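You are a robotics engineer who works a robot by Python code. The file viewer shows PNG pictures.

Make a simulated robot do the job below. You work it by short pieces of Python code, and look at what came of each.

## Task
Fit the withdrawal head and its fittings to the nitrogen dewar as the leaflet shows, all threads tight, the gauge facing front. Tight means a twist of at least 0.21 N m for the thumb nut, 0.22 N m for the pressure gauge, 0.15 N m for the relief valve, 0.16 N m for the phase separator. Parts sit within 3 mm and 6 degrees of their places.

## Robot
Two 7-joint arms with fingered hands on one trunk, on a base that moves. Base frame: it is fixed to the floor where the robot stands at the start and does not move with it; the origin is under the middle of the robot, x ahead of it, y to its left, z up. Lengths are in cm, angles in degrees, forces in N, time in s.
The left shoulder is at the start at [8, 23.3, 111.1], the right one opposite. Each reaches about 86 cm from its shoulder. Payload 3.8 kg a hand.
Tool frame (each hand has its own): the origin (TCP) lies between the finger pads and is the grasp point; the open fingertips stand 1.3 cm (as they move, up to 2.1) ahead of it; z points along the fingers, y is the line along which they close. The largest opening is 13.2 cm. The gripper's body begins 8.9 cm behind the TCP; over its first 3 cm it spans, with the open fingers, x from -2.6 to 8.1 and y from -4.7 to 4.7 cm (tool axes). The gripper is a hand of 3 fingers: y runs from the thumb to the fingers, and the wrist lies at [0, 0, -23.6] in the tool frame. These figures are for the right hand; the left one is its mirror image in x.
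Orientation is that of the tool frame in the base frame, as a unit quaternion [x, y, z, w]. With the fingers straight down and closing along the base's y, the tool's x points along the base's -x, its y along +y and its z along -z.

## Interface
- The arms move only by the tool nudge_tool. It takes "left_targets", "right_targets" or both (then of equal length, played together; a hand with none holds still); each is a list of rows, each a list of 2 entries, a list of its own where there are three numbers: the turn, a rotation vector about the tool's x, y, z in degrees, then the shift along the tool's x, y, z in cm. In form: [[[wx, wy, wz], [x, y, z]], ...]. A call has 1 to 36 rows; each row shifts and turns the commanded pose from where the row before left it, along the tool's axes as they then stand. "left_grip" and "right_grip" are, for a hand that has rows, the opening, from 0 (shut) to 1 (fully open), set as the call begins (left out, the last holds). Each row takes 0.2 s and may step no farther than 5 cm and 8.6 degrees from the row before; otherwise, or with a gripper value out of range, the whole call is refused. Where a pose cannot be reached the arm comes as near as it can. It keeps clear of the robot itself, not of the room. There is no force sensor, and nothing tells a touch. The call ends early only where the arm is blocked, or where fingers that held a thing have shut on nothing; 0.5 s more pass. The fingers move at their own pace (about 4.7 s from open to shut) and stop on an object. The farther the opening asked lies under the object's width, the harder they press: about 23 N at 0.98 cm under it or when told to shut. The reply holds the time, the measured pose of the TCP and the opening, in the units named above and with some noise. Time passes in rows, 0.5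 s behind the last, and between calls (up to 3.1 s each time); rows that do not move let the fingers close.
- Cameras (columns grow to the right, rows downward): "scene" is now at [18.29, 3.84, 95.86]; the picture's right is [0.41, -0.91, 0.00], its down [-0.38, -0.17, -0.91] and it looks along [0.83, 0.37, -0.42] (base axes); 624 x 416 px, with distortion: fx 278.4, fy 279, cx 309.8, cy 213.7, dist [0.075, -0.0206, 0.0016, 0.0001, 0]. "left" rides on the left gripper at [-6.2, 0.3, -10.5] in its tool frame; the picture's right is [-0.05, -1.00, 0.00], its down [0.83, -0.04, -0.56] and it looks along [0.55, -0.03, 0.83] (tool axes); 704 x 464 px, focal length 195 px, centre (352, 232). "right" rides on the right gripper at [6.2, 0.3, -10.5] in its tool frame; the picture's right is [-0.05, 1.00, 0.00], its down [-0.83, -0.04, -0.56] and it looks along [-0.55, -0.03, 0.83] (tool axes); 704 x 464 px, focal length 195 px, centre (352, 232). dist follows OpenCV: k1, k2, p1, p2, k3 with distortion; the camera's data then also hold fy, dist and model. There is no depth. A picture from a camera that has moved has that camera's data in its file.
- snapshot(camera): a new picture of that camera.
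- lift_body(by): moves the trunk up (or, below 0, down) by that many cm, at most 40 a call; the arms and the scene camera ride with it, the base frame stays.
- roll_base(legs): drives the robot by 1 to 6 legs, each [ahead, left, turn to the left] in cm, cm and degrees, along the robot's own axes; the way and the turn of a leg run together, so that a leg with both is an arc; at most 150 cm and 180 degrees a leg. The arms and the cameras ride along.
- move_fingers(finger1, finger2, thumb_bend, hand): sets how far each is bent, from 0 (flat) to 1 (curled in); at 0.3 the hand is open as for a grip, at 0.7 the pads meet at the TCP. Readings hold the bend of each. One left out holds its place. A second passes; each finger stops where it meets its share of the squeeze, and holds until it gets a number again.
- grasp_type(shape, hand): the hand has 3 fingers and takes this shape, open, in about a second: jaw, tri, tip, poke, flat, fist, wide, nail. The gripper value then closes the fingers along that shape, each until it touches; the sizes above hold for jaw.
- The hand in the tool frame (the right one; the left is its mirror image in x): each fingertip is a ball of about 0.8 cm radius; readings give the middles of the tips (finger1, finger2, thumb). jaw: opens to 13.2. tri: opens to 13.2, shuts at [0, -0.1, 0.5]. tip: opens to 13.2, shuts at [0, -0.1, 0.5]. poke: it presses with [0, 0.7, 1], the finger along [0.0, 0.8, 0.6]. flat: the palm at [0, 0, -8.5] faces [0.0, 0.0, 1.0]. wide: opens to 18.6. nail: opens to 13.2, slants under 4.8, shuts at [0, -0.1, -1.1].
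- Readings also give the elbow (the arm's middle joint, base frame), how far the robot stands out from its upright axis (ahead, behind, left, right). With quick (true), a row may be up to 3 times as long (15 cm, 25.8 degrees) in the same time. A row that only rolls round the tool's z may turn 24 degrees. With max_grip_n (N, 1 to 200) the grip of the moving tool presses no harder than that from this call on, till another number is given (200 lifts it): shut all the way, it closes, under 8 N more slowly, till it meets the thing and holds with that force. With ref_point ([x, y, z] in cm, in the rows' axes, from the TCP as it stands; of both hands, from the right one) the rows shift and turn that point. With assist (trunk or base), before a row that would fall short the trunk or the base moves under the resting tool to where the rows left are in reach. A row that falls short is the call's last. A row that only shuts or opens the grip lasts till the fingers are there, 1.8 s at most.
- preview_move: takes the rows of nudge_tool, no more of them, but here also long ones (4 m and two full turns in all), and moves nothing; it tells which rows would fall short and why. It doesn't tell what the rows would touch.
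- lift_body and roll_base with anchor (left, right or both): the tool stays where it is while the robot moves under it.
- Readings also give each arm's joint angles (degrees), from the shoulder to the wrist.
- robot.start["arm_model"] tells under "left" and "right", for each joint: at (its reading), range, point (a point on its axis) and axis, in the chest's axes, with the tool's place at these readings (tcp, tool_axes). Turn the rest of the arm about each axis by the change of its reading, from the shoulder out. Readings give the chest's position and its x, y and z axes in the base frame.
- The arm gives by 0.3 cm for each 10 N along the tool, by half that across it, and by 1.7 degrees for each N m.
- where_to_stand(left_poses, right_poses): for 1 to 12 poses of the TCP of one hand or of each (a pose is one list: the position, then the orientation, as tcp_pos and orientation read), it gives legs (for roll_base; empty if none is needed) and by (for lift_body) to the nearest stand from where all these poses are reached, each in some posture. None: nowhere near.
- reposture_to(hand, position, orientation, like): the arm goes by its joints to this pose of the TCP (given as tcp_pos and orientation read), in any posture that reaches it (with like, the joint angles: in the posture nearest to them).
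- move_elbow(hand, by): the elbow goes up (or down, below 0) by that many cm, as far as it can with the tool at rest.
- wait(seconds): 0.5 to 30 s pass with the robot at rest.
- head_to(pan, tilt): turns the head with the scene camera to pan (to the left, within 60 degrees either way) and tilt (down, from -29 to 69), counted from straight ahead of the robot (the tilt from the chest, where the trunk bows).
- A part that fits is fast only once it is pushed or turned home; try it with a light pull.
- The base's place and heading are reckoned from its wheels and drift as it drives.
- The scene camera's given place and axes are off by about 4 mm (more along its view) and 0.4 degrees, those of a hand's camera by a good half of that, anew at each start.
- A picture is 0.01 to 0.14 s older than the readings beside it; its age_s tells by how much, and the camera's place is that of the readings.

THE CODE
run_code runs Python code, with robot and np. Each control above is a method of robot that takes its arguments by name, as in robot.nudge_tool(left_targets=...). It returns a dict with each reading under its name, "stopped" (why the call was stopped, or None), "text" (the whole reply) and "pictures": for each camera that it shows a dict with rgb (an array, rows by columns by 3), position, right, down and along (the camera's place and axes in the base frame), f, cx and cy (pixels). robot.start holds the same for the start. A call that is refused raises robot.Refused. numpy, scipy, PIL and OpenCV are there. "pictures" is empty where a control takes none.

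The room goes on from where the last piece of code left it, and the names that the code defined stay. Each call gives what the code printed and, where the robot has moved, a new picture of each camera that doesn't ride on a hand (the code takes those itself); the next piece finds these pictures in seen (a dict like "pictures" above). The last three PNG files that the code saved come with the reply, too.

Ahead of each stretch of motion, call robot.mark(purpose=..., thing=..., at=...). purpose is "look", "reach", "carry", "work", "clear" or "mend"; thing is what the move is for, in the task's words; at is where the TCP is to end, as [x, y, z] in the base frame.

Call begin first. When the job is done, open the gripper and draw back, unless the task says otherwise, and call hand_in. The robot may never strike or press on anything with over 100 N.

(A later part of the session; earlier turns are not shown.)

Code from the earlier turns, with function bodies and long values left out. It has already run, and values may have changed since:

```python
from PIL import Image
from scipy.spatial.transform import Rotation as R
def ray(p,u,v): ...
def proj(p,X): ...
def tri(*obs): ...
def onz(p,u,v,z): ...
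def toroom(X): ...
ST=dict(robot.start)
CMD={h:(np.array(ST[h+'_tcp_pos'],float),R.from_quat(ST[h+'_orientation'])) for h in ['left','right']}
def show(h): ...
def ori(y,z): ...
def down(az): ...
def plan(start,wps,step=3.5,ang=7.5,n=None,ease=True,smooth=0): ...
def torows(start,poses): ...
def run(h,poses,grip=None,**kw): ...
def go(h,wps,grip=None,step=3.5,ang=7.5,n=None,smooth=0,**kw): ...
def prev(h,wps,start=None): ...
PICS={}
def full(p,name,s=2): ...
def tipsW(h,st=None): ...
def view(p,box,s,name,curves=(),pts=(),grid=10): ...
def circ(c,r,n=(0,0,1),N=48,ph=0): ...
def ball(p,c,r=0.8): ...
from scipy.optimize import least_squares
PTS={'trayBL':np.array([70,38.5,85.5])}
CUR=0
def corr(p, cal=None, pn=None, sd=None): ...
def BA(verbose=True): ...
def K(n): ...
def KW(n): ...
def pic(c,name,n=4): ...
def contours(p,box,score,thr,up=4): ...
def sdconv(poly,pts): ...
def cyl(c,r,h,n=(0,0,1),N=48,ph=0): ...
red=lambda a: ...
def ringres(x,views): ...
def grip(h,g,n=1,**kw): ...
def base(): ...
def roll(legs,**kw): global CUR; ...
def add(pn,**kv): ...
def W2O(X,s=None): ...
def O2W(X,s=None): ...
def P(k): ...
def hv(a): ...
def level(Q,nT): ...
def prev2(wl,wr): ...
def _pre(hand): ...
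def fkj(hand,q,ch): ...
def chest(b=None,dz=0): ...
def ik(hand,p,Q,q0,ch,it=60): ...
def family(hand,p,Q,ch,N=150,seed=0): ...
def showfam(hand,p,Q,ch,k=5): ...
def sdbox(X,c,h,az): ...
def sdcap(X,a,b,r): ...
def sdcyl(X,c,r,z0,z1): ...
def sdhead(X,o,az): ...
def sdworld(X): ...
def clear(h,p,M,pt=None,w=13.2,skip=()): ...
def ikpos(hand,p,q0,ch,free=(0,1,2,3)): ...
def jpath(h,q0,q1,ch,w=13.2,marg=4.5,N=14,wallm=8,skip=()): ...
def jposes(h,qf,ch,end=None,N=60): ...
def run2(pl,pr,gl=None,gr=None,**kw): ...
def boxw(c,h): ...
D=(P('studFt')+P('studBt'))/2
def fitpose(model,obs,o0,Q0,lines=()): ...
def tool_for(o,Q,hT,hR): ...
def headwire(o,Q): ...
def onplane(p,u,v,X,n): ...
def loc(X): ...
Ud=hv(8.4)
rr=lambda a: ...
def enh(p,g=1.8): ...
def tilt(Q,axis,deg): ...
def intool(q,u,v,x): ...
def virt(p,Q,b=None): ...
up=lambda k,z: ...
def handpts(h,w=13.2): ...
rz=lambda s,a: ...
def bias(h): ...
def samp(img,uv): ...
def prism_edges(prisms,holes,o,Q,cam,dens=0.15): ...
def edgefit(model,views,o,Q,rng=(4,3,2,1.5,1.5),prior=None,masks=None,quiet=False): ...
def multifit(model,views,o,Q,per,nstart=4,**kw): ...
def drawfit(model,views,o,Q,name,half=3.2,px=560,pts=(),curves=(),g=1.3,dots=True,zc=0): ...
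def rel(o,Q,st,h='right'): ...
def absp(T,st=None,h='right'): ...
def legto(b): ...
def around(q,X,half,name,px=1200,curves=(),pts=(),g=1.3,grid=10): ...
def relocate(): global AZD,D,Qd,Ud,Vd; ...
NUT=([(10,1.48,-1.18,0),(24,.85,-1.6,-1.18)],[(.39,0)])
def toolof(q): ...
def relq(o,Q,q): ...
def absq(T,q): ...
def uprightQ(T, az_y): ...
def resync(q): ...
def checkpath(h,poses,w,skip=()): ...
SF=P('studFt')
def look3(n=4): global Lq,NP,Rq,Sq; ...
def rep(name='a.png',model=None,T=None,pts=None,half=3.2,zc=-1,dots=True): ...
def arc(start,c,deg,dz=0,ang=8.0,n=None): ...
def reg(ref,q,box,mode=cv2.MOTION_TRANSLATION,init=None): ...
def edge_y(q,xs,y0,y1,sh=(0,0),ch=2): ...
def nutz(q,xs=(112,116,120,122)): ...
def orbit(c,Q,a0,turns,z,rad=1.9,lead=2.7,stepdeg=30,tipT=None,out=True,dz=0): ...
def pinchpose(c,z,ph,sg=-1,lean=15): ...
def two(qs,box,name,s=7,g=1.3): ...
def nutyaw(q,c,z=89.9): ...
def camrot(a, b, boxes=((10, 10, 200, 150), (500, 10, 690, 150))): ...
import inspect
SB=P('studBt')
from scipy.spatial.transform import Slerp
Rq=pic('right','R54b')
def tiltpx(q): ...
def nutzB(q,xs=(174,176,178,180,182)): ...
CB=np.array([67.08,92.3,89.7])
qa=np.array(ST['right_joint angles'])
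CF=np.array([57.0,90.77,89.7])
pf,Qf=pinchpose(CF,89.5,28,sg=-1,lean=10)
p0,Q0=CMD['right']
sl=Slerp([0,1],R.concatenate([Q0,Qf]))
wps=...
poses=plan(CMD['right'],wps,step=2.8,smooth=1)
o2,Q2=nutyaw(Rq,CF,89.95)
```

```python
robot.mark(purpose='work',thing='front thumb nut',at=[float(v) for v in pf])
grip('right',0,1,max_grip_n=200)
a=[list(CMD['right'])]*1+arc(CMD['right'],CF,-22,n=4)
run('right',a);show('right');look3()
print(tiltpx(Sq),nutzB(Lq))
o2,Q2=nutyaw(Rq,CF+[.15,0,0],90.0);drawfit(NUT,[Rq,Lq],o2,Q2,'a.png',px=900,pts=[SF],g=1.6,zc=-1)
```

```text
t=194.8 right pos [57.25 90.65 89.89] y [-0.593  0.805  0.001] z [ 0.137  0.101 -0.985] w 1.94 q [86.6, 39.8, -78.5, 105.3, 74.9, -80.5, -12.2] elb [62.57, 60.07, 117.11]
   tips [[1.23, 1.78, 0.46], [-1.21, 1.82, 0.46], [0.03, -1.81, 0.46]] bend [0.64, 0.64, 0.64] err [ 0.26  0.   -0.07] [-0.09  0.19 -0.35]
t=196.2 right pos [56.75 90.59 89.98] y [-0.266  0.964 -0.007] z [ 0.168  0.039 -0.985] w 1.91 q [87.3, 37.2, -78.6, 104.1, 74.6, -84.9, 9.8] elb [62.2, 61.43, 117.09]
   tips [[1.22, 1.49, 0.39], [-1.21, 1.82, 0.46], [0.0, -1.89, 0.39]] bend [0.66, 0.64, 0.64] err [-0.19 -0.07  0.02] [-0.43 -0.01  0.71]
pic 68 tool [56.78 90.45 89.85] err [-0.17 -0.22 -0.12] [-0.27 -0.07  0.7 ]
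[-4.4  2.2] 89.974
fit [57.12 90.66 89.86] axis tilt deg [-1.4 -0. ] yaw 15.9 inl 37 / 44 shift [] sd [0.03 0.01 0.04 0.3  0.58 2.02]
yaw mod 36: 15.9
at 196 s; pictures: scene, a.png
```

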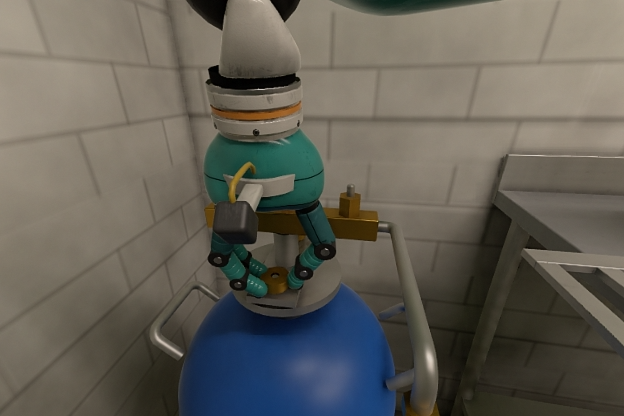

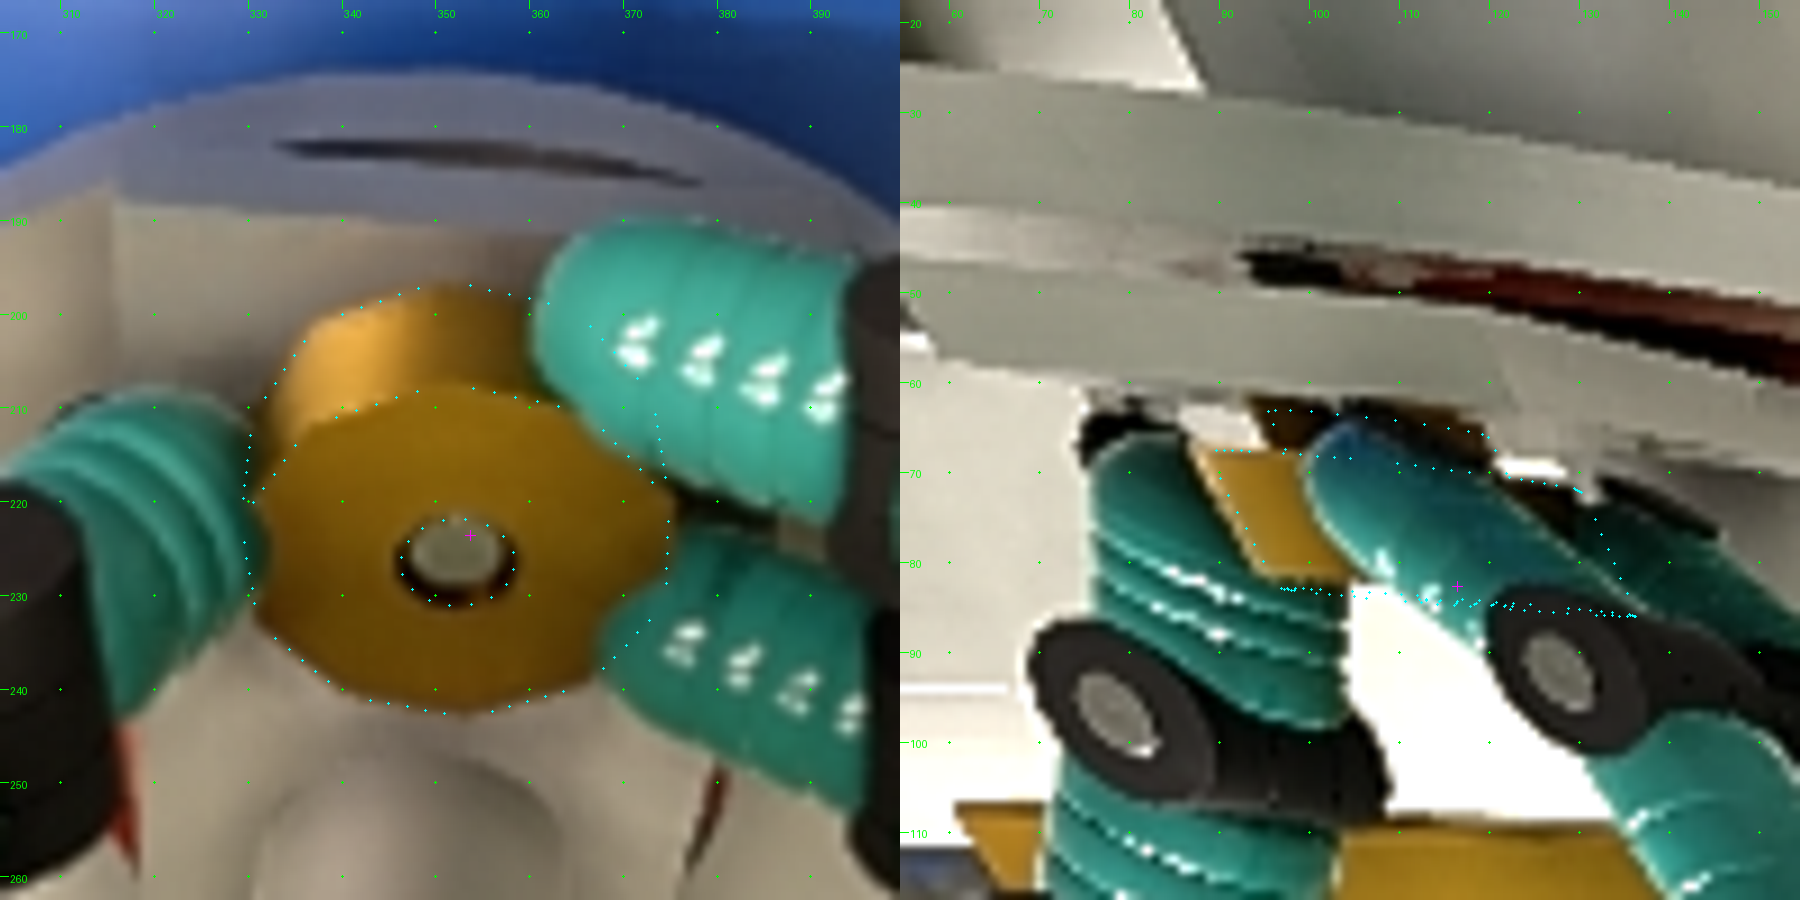

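```python
qa=np.array(ST['right_joint angles'])
robot.mark(purpose='clear',thing='front thumb nut',at=[float(v) for v in CMD['right'][0]+[0,0,8]])
grip('right',4.2/13.2,1);print('dq',(np.array(ST['right_joint angles'])-qa).round(1));look3()
nutyaw(Rq,CF+[.15,0,0],90.0);print(tiltpx(Sq),nutz(Lq),nutzB(Lq))
RV=W2O(np.array([66.25,25.4,88.7]));print(RV)
def seenin(X,names=None,maxd=45):
    out=[]
    for n in (names or PICS):
        try:q=K(n)
        except Exception as e:continue
        d=X-q['position'];uv=proj(q,X)[0]
        if d@q['along']>0 and 0<uv[0]<q['rgb'].shape[1] and 0<uv[1]<q['rgb'].shape[0] and np.linalg.norm(d)<maxd: out.append((n,round(q['f']/(d@q['along']),1),round(np.degrees(np.arctan2(d[1],d[0]))),round(np.degrees(np.arcsin(d[2]/np.linalg.norm(d))))))
    return out
print(seenin(RV))
```

```text
t=197.5 right pos [57.   90.64 89.99] y [-0.251  0.968 -0.002] z [ 0.169  0.042 -0.985] w 4.37 q [87.3, 37.1, -78.5, 103.8, 74.5, -84.9, 10.5] elb [62.52, 61.28, 117.06]
   tips [[1.24, 2.97, 0.51], [-1.17, 2.71, 0.49], [-0.03, -3.09, 0.39]] bend [0.57, 0.58, 0.57] err [ 0.06 -0.02  0.03] [-0.11 -0.08 -0.19]
dq [ 0.  -0.1  0.1 -0.3 -0.1  0.   0.7]
pic 69 tool [56.96 90.72 89.9 ] err [ 0.02  0.06 -0.06] [-0.08 -0.14 -0.08]
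fit [57.17 90.79 90.01] axis tilt deg [-1.2  0.1] yaw 14.4 inl 78 / 88 shift [] sd [0.02 0.01 0.03 0.33 0.42 1.16]
yaw mod 36: 14.4
[-3.5  1.7] 89.887 89.97
[67.055 26.467 88.7  ]
[('L1', np.float64(8.9), -41, -54), ('L2', np.float64(17.1), -40, -44), ('L3', np.float64(16.6), -50, -39), ('L4', np.float64(16.8), -49, -39), ('L5', np.float64(14.6), -50, -46), ('L6', np.float64(15.1), -50, -43), ('L7', np.float64(17.5), -51, -36), ('L8', np.float64(18.0), -51, -36), ('L9', np.float64(16.0), -50, -41), ('L10', np.float64(10.4), -42, -54), ('L11', np.float64(7.6), -43, -64), ('R16', np.float64(5.2), 5, -47), ('R19', np.float64(5.2), 5, -47), ('R20', np.float64(5.2), 5, -46), ('R21', np.float64(5.2), 5, -46), ('R22', np.float64(5.2), 5, -47), ('R23', np.float64(5.2), 5, -47), ('R24', np.float64(5.2), 5, -47), ('R25', np.float64(5.2), 5, -46), ('R26', np.float64(5.2), 5, -46), ('R28', np.float64(11.1), 58, -23), ('R29', np.float64(12.1), 58, -17), ('R30', np.float64(12.1), 58, -17), ('R51', np.float64(10.7), 9, -61), ('R52', np.float64(15.3), 14, -48), ('R53', np.float64(15.3), 15, -48), ('R54', np.float64(15.3), 15, -48), ('R54b', np.float64(13.1), 16, -54)]
at 198 s; pictures: scene
```

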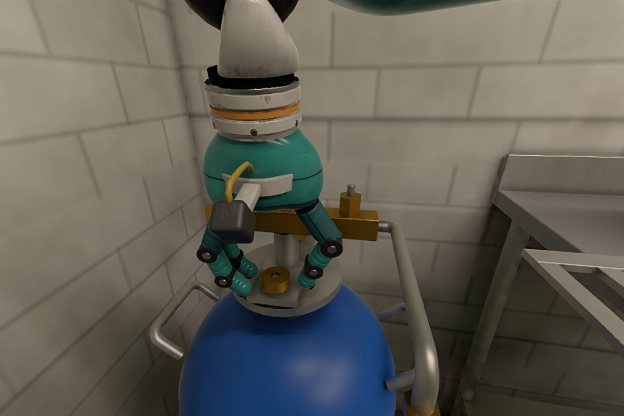

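```python
print({n:PICS[n]['stand'] for n in ['L2','L7','R28','R29','R30','R51']})
def strip(names,X,half,name,px=600,g=1.2,curves=(),pts=(),grid=10):
    ims=[]
    for n in names:
        q=K(n) if isinstance(n,str) else n;f=(lambda x:x) if q['stand']==CUR else (lambda x:np.array([O2W(v) for v in np.atleast_2d(x)]))
        c=np.ravel(f(X));uv=proj(q,ball(q,c,half));m=(uv.max(0)+uv.min(0))/2;hw=int((uv.max(0)-uv.min(0)).max()/2);x0,y0=int(m[0])-hw,int(m[1])-hw
        ims.append(view(enh(q,g),(x0,y0,x0+2*hw,y0+2*hw),px/(2*hw),name,[f(c_) for c_ in curves],[f(p_) for p_ in pts],grid))
    im=Image.new('RGB',(px*len(ims),px))
    for i,x in enumerate(ims):im.paste(x,(px*i,0))
    im.save(name)
strip(['R29','R52'],RV,3.6,'a.png',px=950,pts=[RV])
strip(['L2','L7'],RV,3.6,'b.png',px=950,pts=[RV])
```

```text
{'L2': 0, 'L7': 0, 'R28': 1, 'R29': 1, 'R30': 1, 'R51': 3}
at 198 s; pictures: a.png, b.png
```

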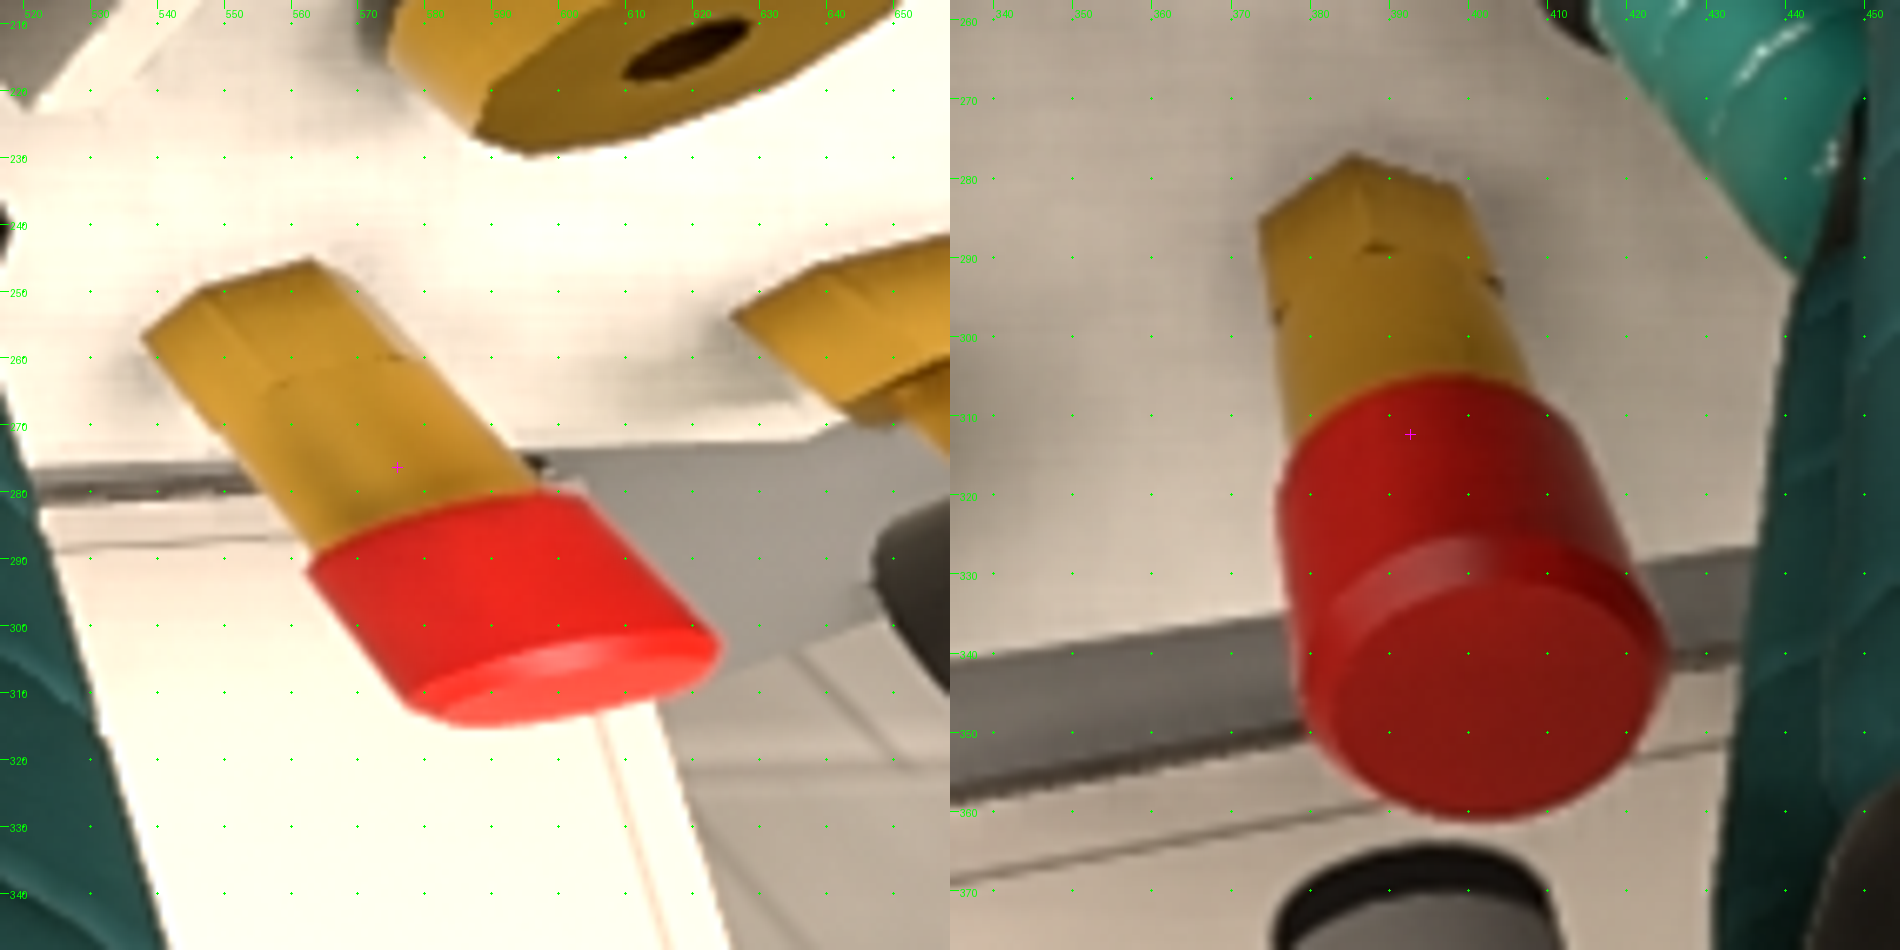

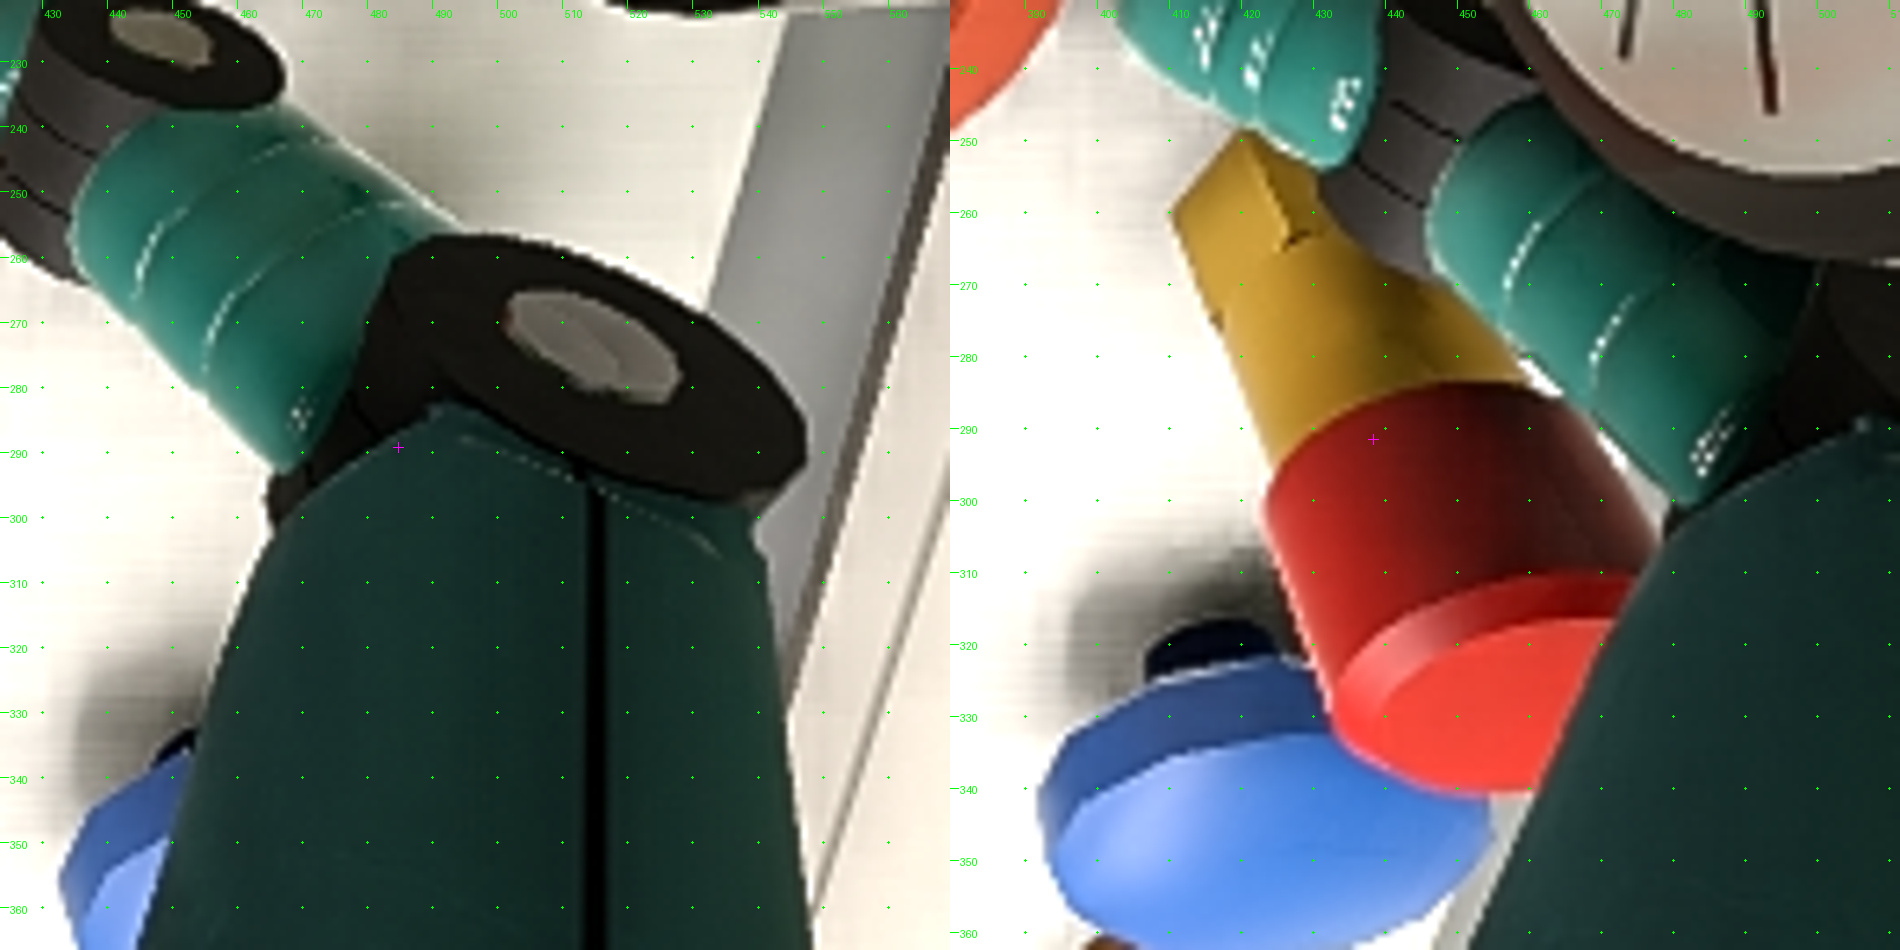

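```python
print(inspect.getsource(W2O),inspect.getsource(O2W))
def KO(n):
    q=K(n)
    if q['stand']==CUR:return q
    q=dict(q);p=W2O(q['position'])
    for k in('right','down','along'):q[k]=W2O(q['position']+q[k])-p
    q['position']=p;q['stand']=CUR;return q
def dimfit(mk,x0,views,o,yaw,rng=(4,3,2,1.5,1.5),sd=.3,shiftsd=.15):
    x=np.r_[o,yaw,x0,np.zeros(2*len(views))].astype(float);n0=len(x0);xi=x.copy()
    for rg_ in rng:
        data=[];Q=R.from_euler('z',x[3],degrees=True);mod=mk(x[4:4+n0])
        for vi,q in enumerate(views):
            A,T=prism_edges(*mod,x[:3],Q,q['position'])
            # assign each point to (prism, r-scale, z-fraction)
            idx=[];rr=np.hypot(A[:,0],A[:,1])
            for a,r_ in zip(A,rr):
                c=[(abs(r_-r*(1+np.cos(np.pi/n))/2)+10*max(0,z0-a[2]-1e-6,a[2]-z1-1e-6),i) for i,(n,r,z0,z1) in enumerate(mod[0])];idx.append(min(c)[1])
            idx=np.array(idx);M=np.array(mod[0])[idx];B=np.c_[A[:,:2]/M[:,1:2],(A[:,2]-M[:,2])/(M[:,3]-M[:,2])]
            sh=x[4+n0+2*vi:6+n0+2*vi];uv=proj(q,Q.apply(A)+x[:3])+sh;t=proj(q,Q.apply(A+.01*T)+x[:3])+sh-uv;t/=np.linalg.norm(t,axis=1)[:,None];n=np.stack([-t[:,1],t[:,0]],1)
            s_=np.arange(-rg_,rg_+.01,.1);X=uv[:,None]+n[:,None]*s_[None,:,None]
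            g=np.linalg.norm(samp(q['f64'],X+.7*n[:,None])-samp(q['f64'],X-.7*n[:,None]),axis=-1);k=(g*np.exp(-.25*(s_/rg_)**2)).argmax(1);ok=(k>0)&(k<len(s_)-1)&(g.max(1)>8)
            for sg in(-2,0,2):
                cc=samp(q['f64'],uv+sg*n);ok&=~((cc[:,1]>cc[:,0]*1.12+2)&(cc[:,1]>cc[:,2]*.85))
            data.append((q,B[ok],idx[ok],(uv+n*s_[k][:,None])[ok],n[ok]))
        def res(y):
            Q=R.from_euler('z',y[3],degrees=True);Mm=np.array(mk(y[4:4+n0])[0]);r=[(y[4:4+n0]-xi[4:4+n0])/sd,[(y[2]-xi[2])/.1]]
            for vi,(q,B,idx,m,n) in enumerate(data):
                M=Mm[idx];A=np.c_[B[:,:2]*M[:,1:2],M[:,2]+B[:,2]*(M[:,3]-M[:,2])];sh=y[4+n0+2*vi:6+n0+2*vi]
                if len(A):r.append(((proj(q,Q.apply(A)+y[:3])+sh-m)*n).sum(1)/.5)
                r.append(sh/(shiftsd*q['f']/np.linalg.norm(o-q['position'])))
            return np.concatenate(r)
        s=least_squares(res,x,loss='cauchy');x=s.x
    print('o',x[:3].round(2),'yaw',x[3].round(1),'dims',x[4:4+n0].round(2),'shifts',x[4+n0:].round(1),'inl',(np.abs(s.fun)<1).sum(),len(s.fun));return x[:3],R.from_euler('z',x[3],degrees=True),mk(x[4:4+n0])
mkR=lambda d:([(6,d[0],0,d[1]),(24,d[2],d[1],d[3]),(24,d[4],d[3],d[5]),(24,d[6],d[7]-.02,d[7])],[])
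vs=[KO(n) for n in('R52','R51','R54b','R29','L7')]
a=onz(vs[0],385.5,277,85.9)-RV;y0=np.degrees(np.arctan2(a[1],a[0]))%60;print(y0)
oR,QR,REL=dimfit(mkR,[1.1,1.3,.97,3.5,1.15,5.15,1.0,5.4],vs,np.r_[RV[:2],85.9],y0)
drawfit(REL,[vs[0],vs[3],vs[4]],oR,QR,'a.png',px=630,zc=2.7,half=3.6)
```

```text
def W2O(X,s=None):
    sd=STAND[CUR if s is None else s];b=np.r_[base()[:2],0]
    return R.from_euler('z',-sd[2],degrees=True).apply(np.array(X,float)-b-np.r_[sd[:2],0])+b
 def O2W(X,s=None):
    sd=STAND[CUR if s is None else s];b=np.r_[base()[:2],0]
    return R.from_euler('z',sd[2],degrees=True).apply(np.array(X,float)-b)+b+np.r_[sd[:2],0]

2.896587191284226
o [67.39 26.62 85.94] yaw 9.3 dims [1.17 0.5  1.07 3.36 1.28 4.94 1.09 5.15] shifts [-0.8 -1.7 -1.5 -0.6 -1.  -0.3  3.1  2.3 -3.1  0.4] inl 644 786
at 198 s; pictures: a.png
```

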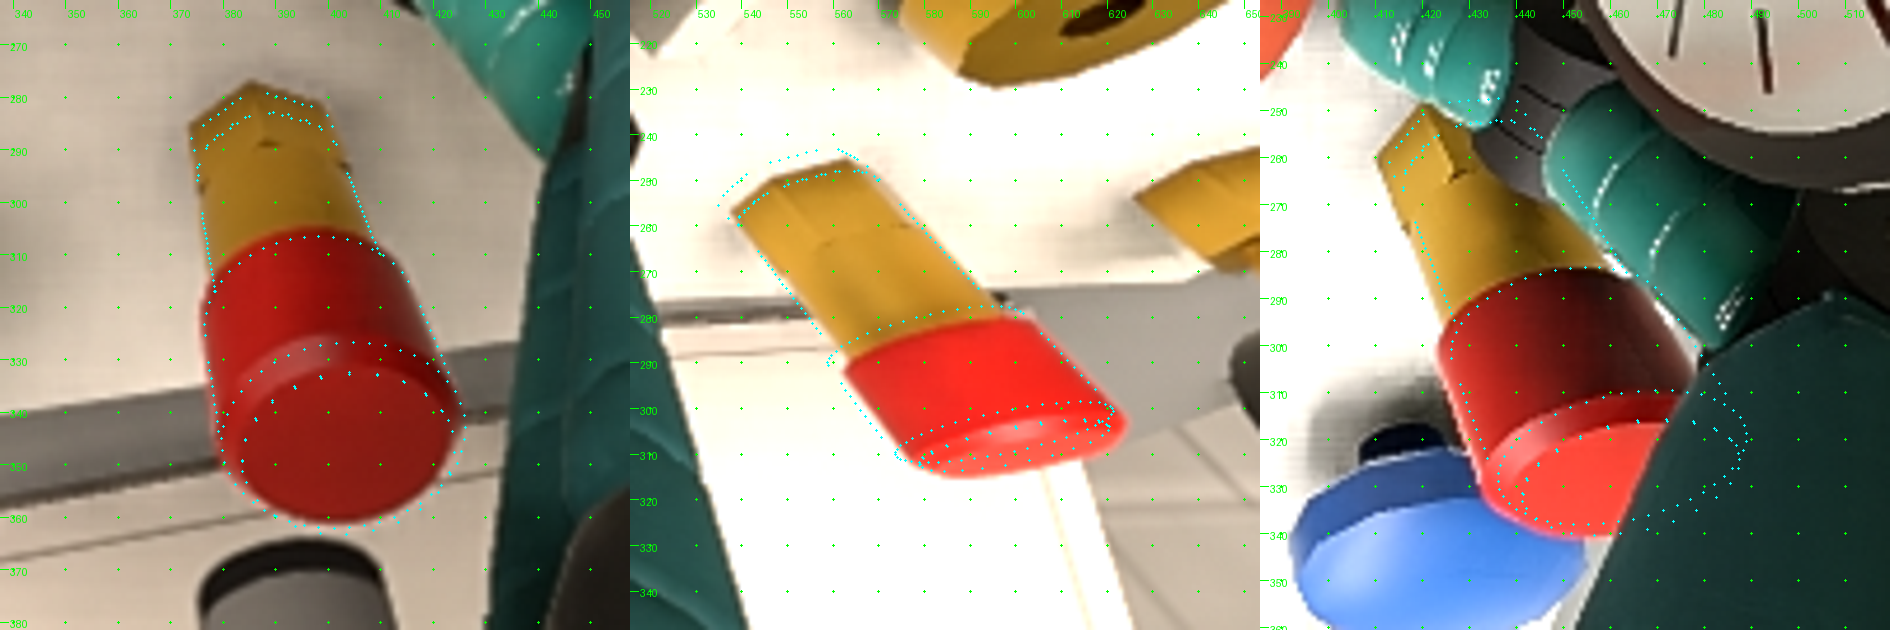

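```python
print([k for k in PICS if PICS[k]['stand']<3 and k[0]=='S'])
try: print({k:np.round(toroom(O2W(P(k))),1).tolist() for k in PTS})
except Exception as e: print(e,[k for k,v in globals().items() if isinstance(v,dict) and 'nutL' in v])
full(K('R16'),'a.png');full(K('R29'),'b.png');full(K('L1'),'c.png')
```

```text
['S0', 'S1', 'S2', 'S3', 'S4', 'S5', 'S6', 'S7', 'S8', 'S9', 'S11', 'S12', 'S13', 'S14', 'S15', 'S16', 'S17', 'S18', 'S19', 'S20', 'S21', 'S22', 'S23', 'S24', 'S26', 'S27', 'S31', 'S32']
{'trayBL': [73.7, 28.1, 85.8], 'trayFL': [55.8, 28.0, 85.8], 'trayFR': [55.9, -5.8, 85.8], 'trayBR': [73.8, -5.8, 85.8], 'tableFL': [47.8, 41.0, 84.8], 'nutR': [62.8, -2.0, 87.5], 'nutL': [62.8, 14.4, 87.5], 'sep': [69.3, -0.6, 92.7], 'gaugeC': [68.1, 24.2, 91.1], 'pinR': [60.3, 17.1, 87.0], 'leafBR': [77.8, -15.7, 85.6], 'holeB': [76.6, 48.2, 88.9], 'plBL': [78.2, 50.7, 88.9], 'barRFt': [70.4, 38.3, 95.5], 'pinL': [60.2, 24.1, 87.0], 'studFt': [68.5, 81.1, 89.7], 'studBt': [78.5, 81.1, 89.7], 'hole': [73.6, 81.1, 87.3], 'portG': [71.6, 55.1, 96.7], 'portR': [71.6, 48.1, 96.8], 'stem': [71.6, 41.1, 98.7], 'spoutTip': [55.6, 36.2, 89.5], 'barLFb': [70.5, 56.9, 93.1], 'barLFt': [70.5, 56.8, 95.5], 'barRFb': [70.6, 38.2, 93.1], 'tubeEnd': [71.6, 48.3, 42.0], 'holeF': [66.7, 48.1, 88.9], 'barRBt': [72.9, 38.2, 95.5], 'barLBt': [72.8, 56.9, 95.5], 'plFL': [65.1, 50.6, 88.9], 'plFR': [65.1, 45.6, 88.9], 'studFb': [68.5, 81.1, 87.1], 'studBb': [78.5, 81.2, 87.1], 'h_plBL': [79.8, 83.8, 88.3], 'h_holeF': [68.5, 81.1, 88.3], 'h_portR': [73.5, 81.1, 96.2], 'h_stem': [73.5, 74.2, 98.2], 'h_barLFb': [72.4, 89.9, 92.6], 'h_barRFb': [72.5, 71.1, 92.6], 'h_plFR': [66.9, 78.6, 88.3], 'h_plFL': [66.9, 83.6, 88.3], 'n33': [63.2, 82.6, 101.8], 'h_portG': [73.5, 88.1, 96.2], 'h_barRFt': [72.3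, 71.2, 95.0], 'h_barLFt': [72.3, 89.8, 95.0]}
at 198 s; pictures: a.png, b.png, c.png
```

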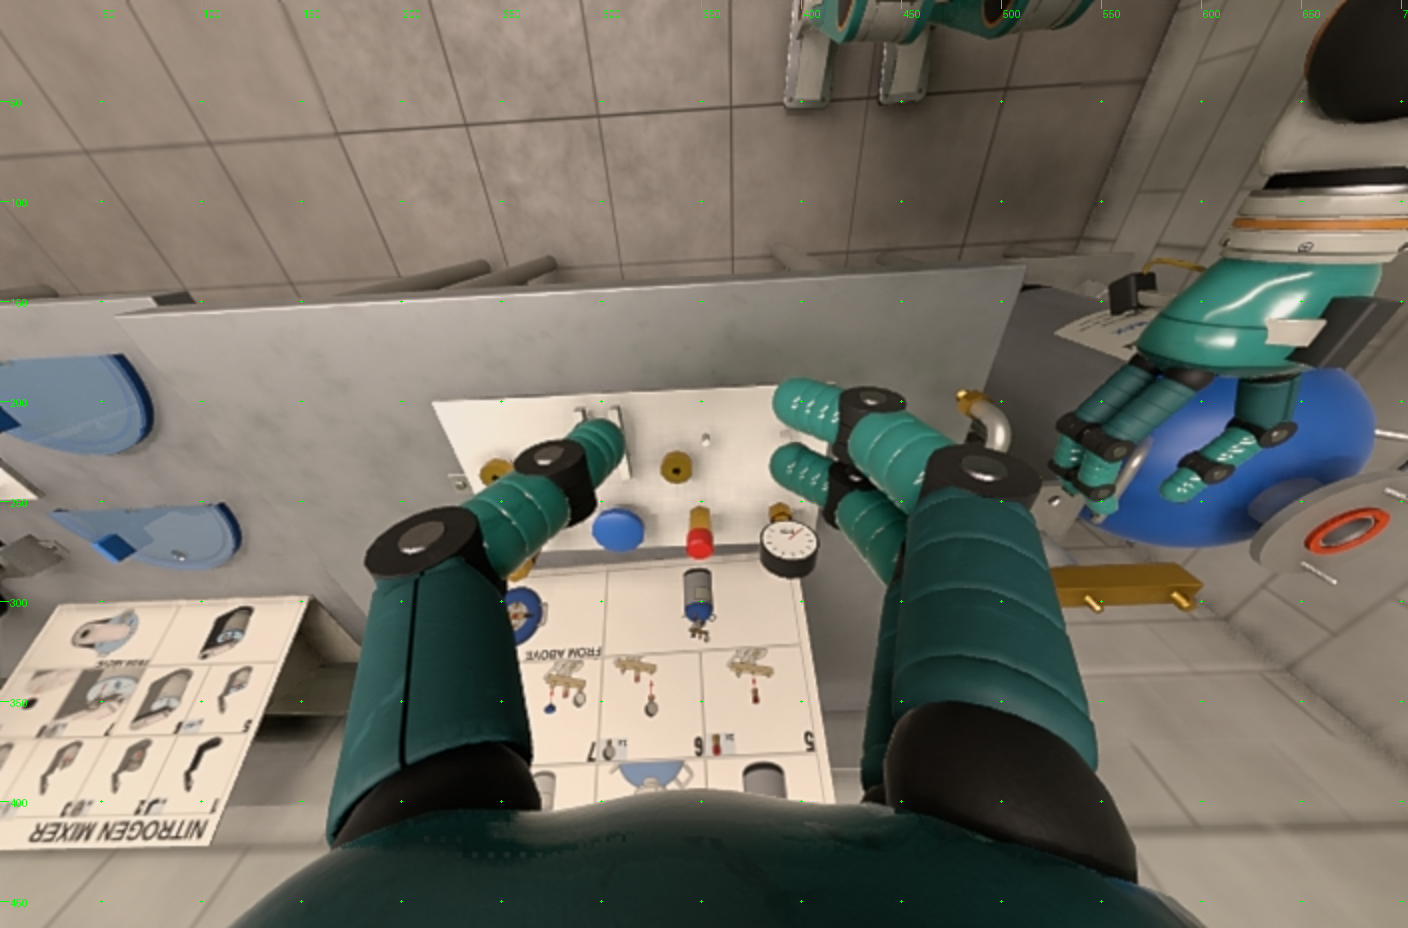

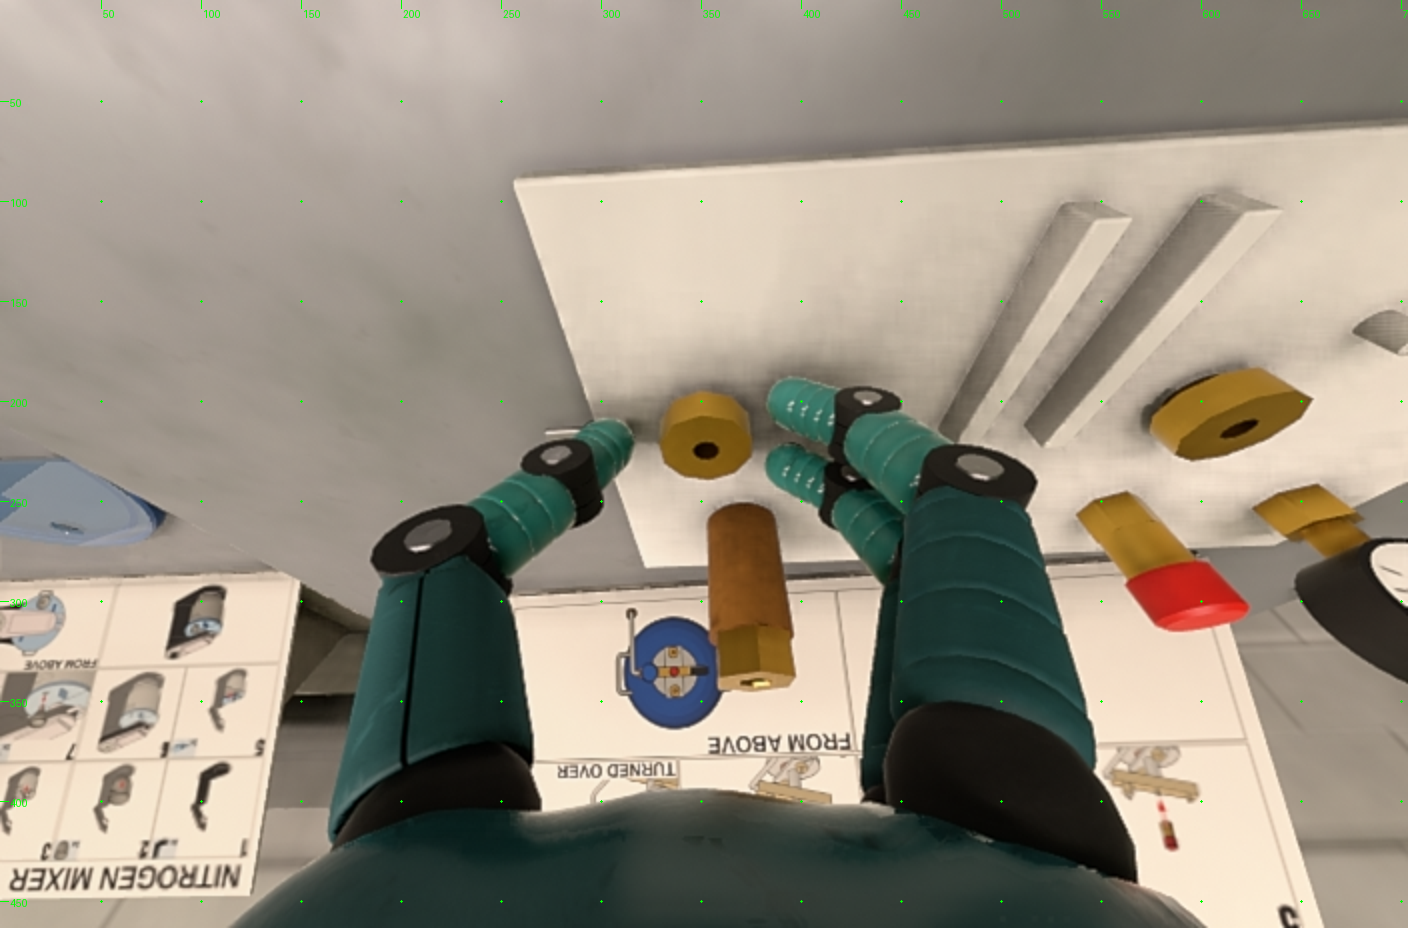

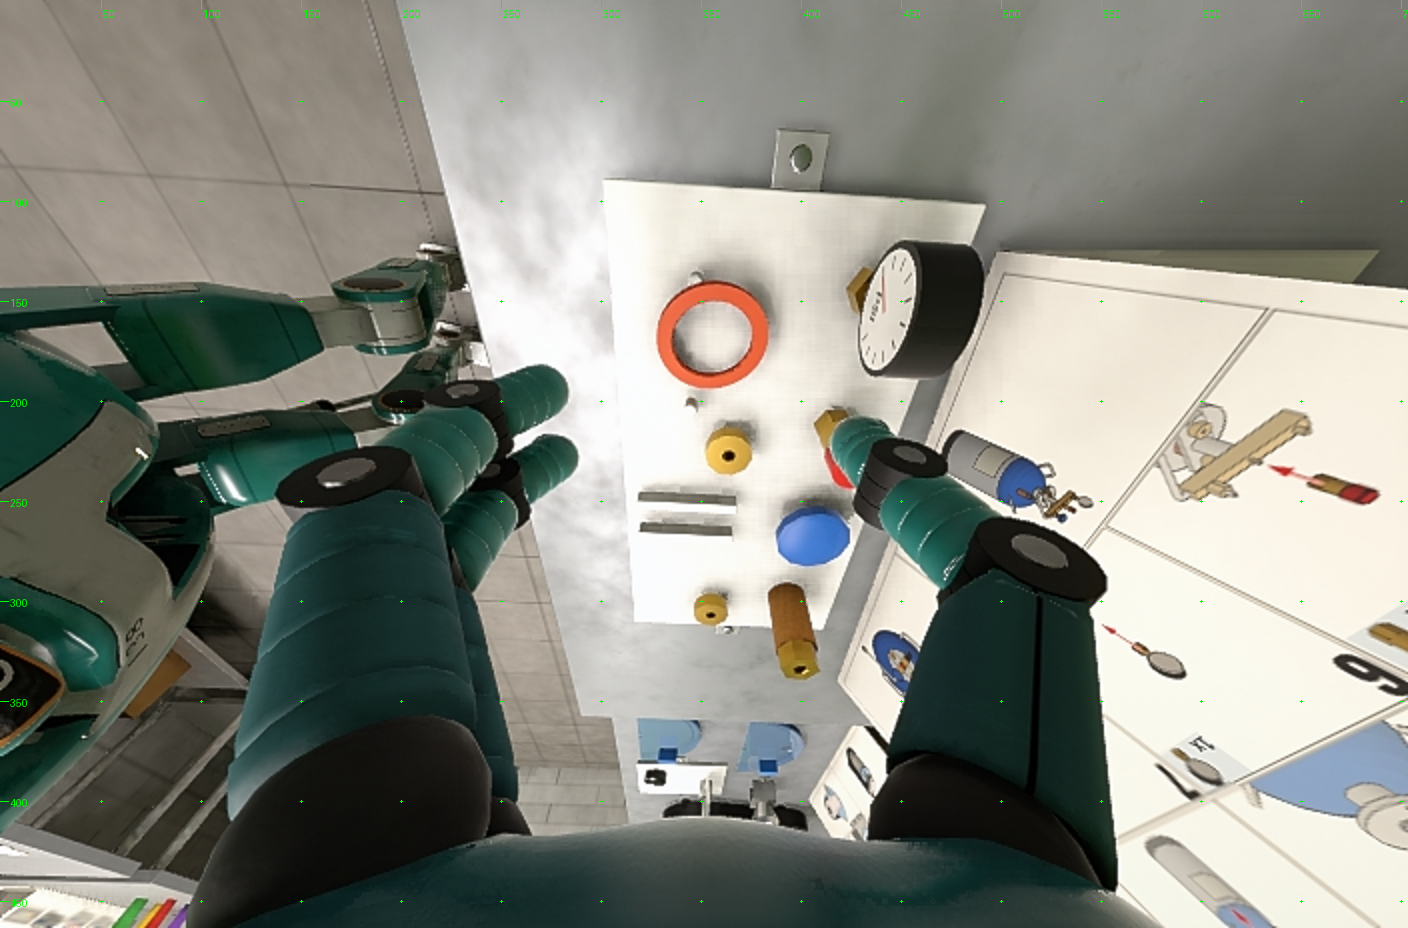

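```python
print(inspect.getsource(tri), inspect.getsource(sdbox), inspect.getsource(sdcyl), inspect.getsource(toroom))
def tri2(*obs):
    A=np.zeros((3,3));b=np.zeros(3);rs=[]
    for n,u,v in obs:
        o_,d_=ray(KO(n) if isinstance(n,str) else n,u,v);d_=d_/np.linalg.norm(d_);M=np.eye(3)-np.outer(d_,d_);A+=M;b+=M@o_;rs.append((o_,M))
    X=np.linalg.solve(A,b);print('tri',X.round(2),'room',toroom(O2W(X)).round(2),'miss',[round(np.linalg.norm(M@(X-o_)),2).item() for o_,M in rs]);return X
l1=tri2(('L1',635,154.5),('R16',403,322),('R29',623,370),('R51',583,352))
l2=tri2(('L1',551,263.5),('R16',350,325))
l3=tri2(('L1',498,126),('R16',400,280))
GC=P('gaugeC');print(GC)
strip([KO('L1'),KO('R52'),KO('R16')],GC+[1,0,-1],5,'a.png',px=630,pts=[GC])
strip([KO('R51'),KO('R28'),KO('L10')],GC+[1,0,-1],5,'b.png',px=630,pts=[GC])
```

```text
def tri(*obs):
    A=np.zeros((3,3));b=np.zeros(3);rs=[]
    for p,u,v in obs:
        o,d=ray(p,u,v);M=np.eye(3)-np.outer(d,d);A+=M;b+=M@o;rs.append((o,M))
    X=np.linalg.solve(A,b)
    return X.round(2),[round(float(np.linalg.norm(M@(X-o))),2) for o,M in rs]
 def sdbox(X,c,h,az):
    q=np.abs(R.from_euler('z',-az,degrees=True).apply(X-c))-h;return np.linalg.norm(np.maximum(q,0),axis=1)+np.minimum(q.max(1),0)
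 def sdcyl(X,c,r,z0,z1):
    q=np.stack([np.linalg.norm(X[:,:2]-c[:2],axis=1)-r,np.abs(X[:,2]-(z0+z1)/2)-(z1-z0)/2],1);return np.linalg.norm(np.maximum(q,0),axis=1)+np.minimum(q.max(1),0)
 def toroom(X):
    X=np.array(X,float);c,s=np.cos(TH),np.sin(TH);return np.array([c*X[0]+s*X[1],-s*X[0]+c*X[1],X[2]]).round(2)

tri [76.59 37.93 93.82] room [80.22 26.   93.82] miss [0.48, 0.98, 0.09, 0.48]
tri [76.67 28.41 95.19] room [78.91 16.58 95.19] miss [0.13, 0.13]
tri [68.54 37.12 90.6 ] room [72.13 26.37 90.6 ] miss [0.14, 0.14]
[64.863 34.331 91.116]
at 198 s; pictures: a.png, b.png
```

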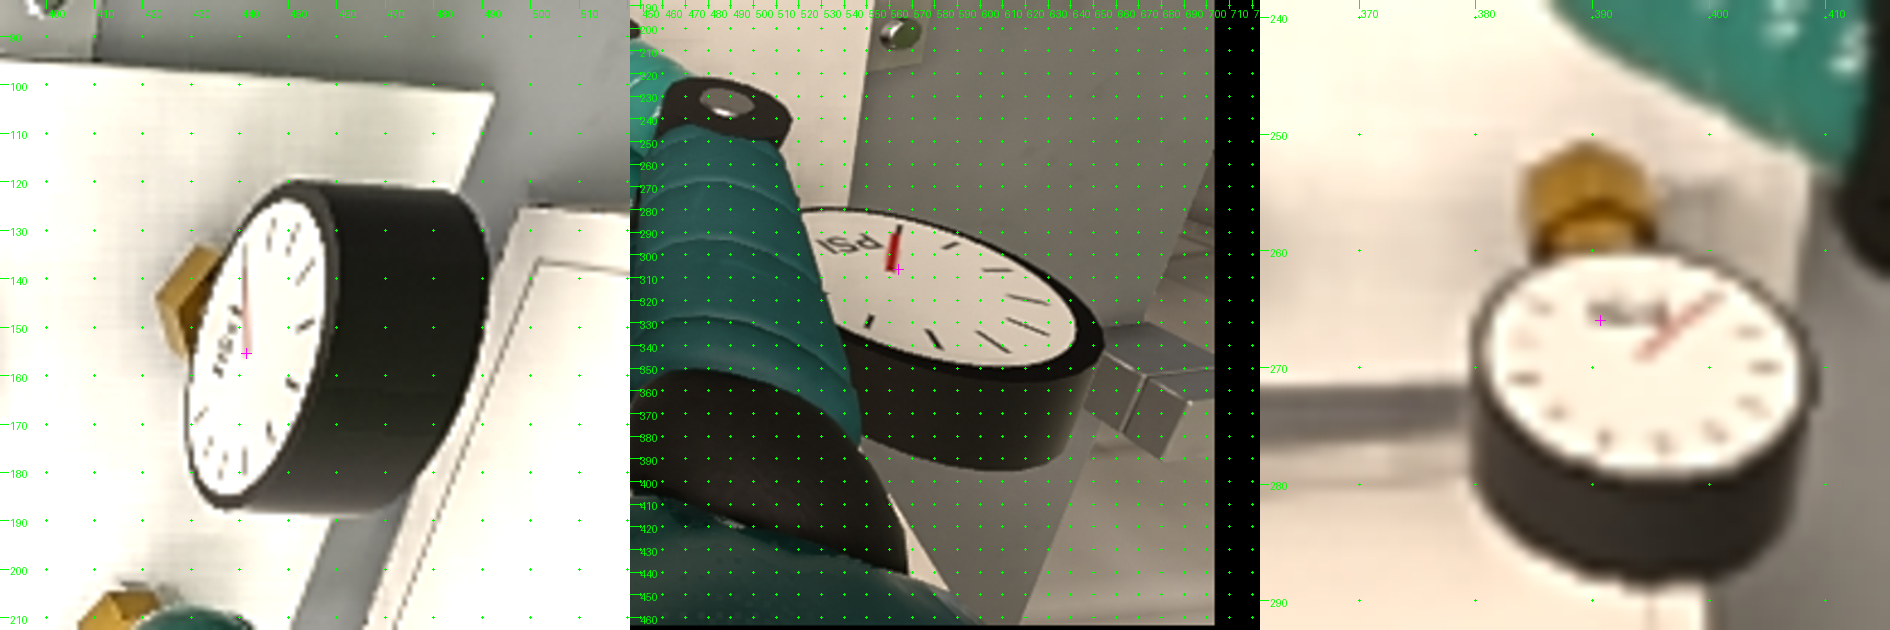

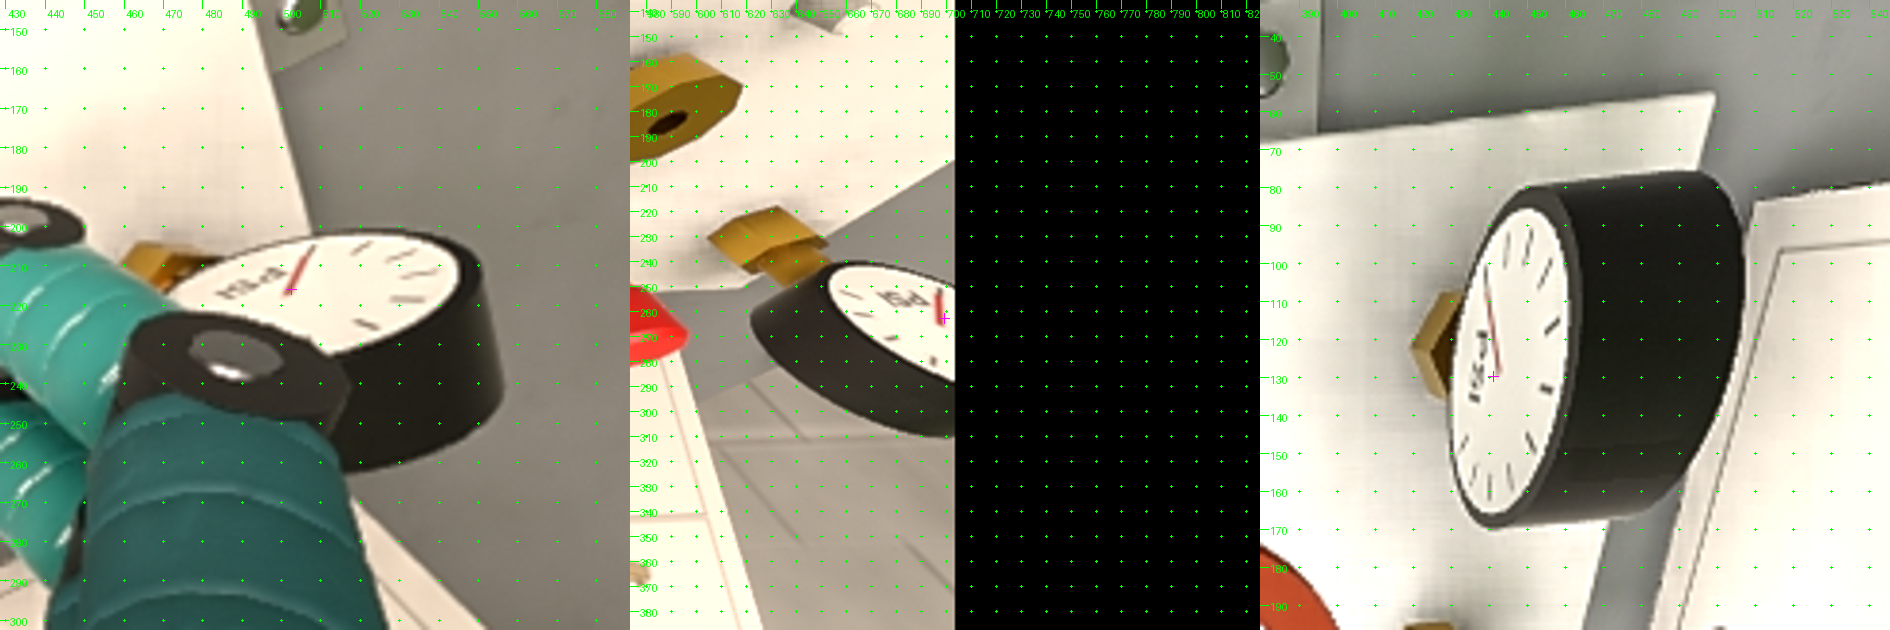

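```python
src=inspect.getsource(dimfit).replace("def dimfit(mk,x0,views,o,yaw,","def dimfit(mk,x0,views,o,yaw,Q0=R.identity(),zsd=.1,").replace("R.from_euler('z',x[3],degrees=True)","(R.from_euler('z',x[3],degrees=True)*Q0)").replace("R.from_euler('z',y[3],degrees=True)","(R.from_euler('z',y[3],degrees=True)*Q0)").replace("(y[2]-xi[2])/.1","(y[2]-xi[2])/zsd")
exec(src)
QG0=R.from_euler('y',-90,degrees=True) # model z -> -x (dial normal to the front at yaw 0)
mkG=lambda d:([(36,d[0],-d[1],d[1])],[])
vs=[KO(n) for n in('R52','R51','R54b','L1','L10','R28')]
oG,QG,DIAL=dimfit(mkG,[2.85,1.15],vs,GC+1.2*hv(10),10,Q0=QG0,zsd=.3,rng=(3,2,1.5,1.5),shiftsd=.1)
drawfit(DIAL,[vs[0],vs[1],vs[3]],oG,QG,'a.png',px=630,half=3.8,g=1.8)
WH=W2O(np.array([67,18,87.5]))
strip([KO('R51'),KO('R52'),KO('L7')],WH,3.6,'b.png',px=630,pts=[WH])
SE=P('sep');strip([KO('R52'),KO('R29'),KO('L1')],SE-[0,0,3.3],4.5,'c.png',px=630,pts=[SE])
```

```text
o [65.6  34.57 91.61] yaw 8.2 dims [2.49 1.06] shifts [ -6.1   1.1  -5.9   5.2  -1.    3.    2.    0.6   4.4  -0.2 -16.3  -2.4] inl 298 407
at 198 s; pictures: a.png, b.png, c.png
```

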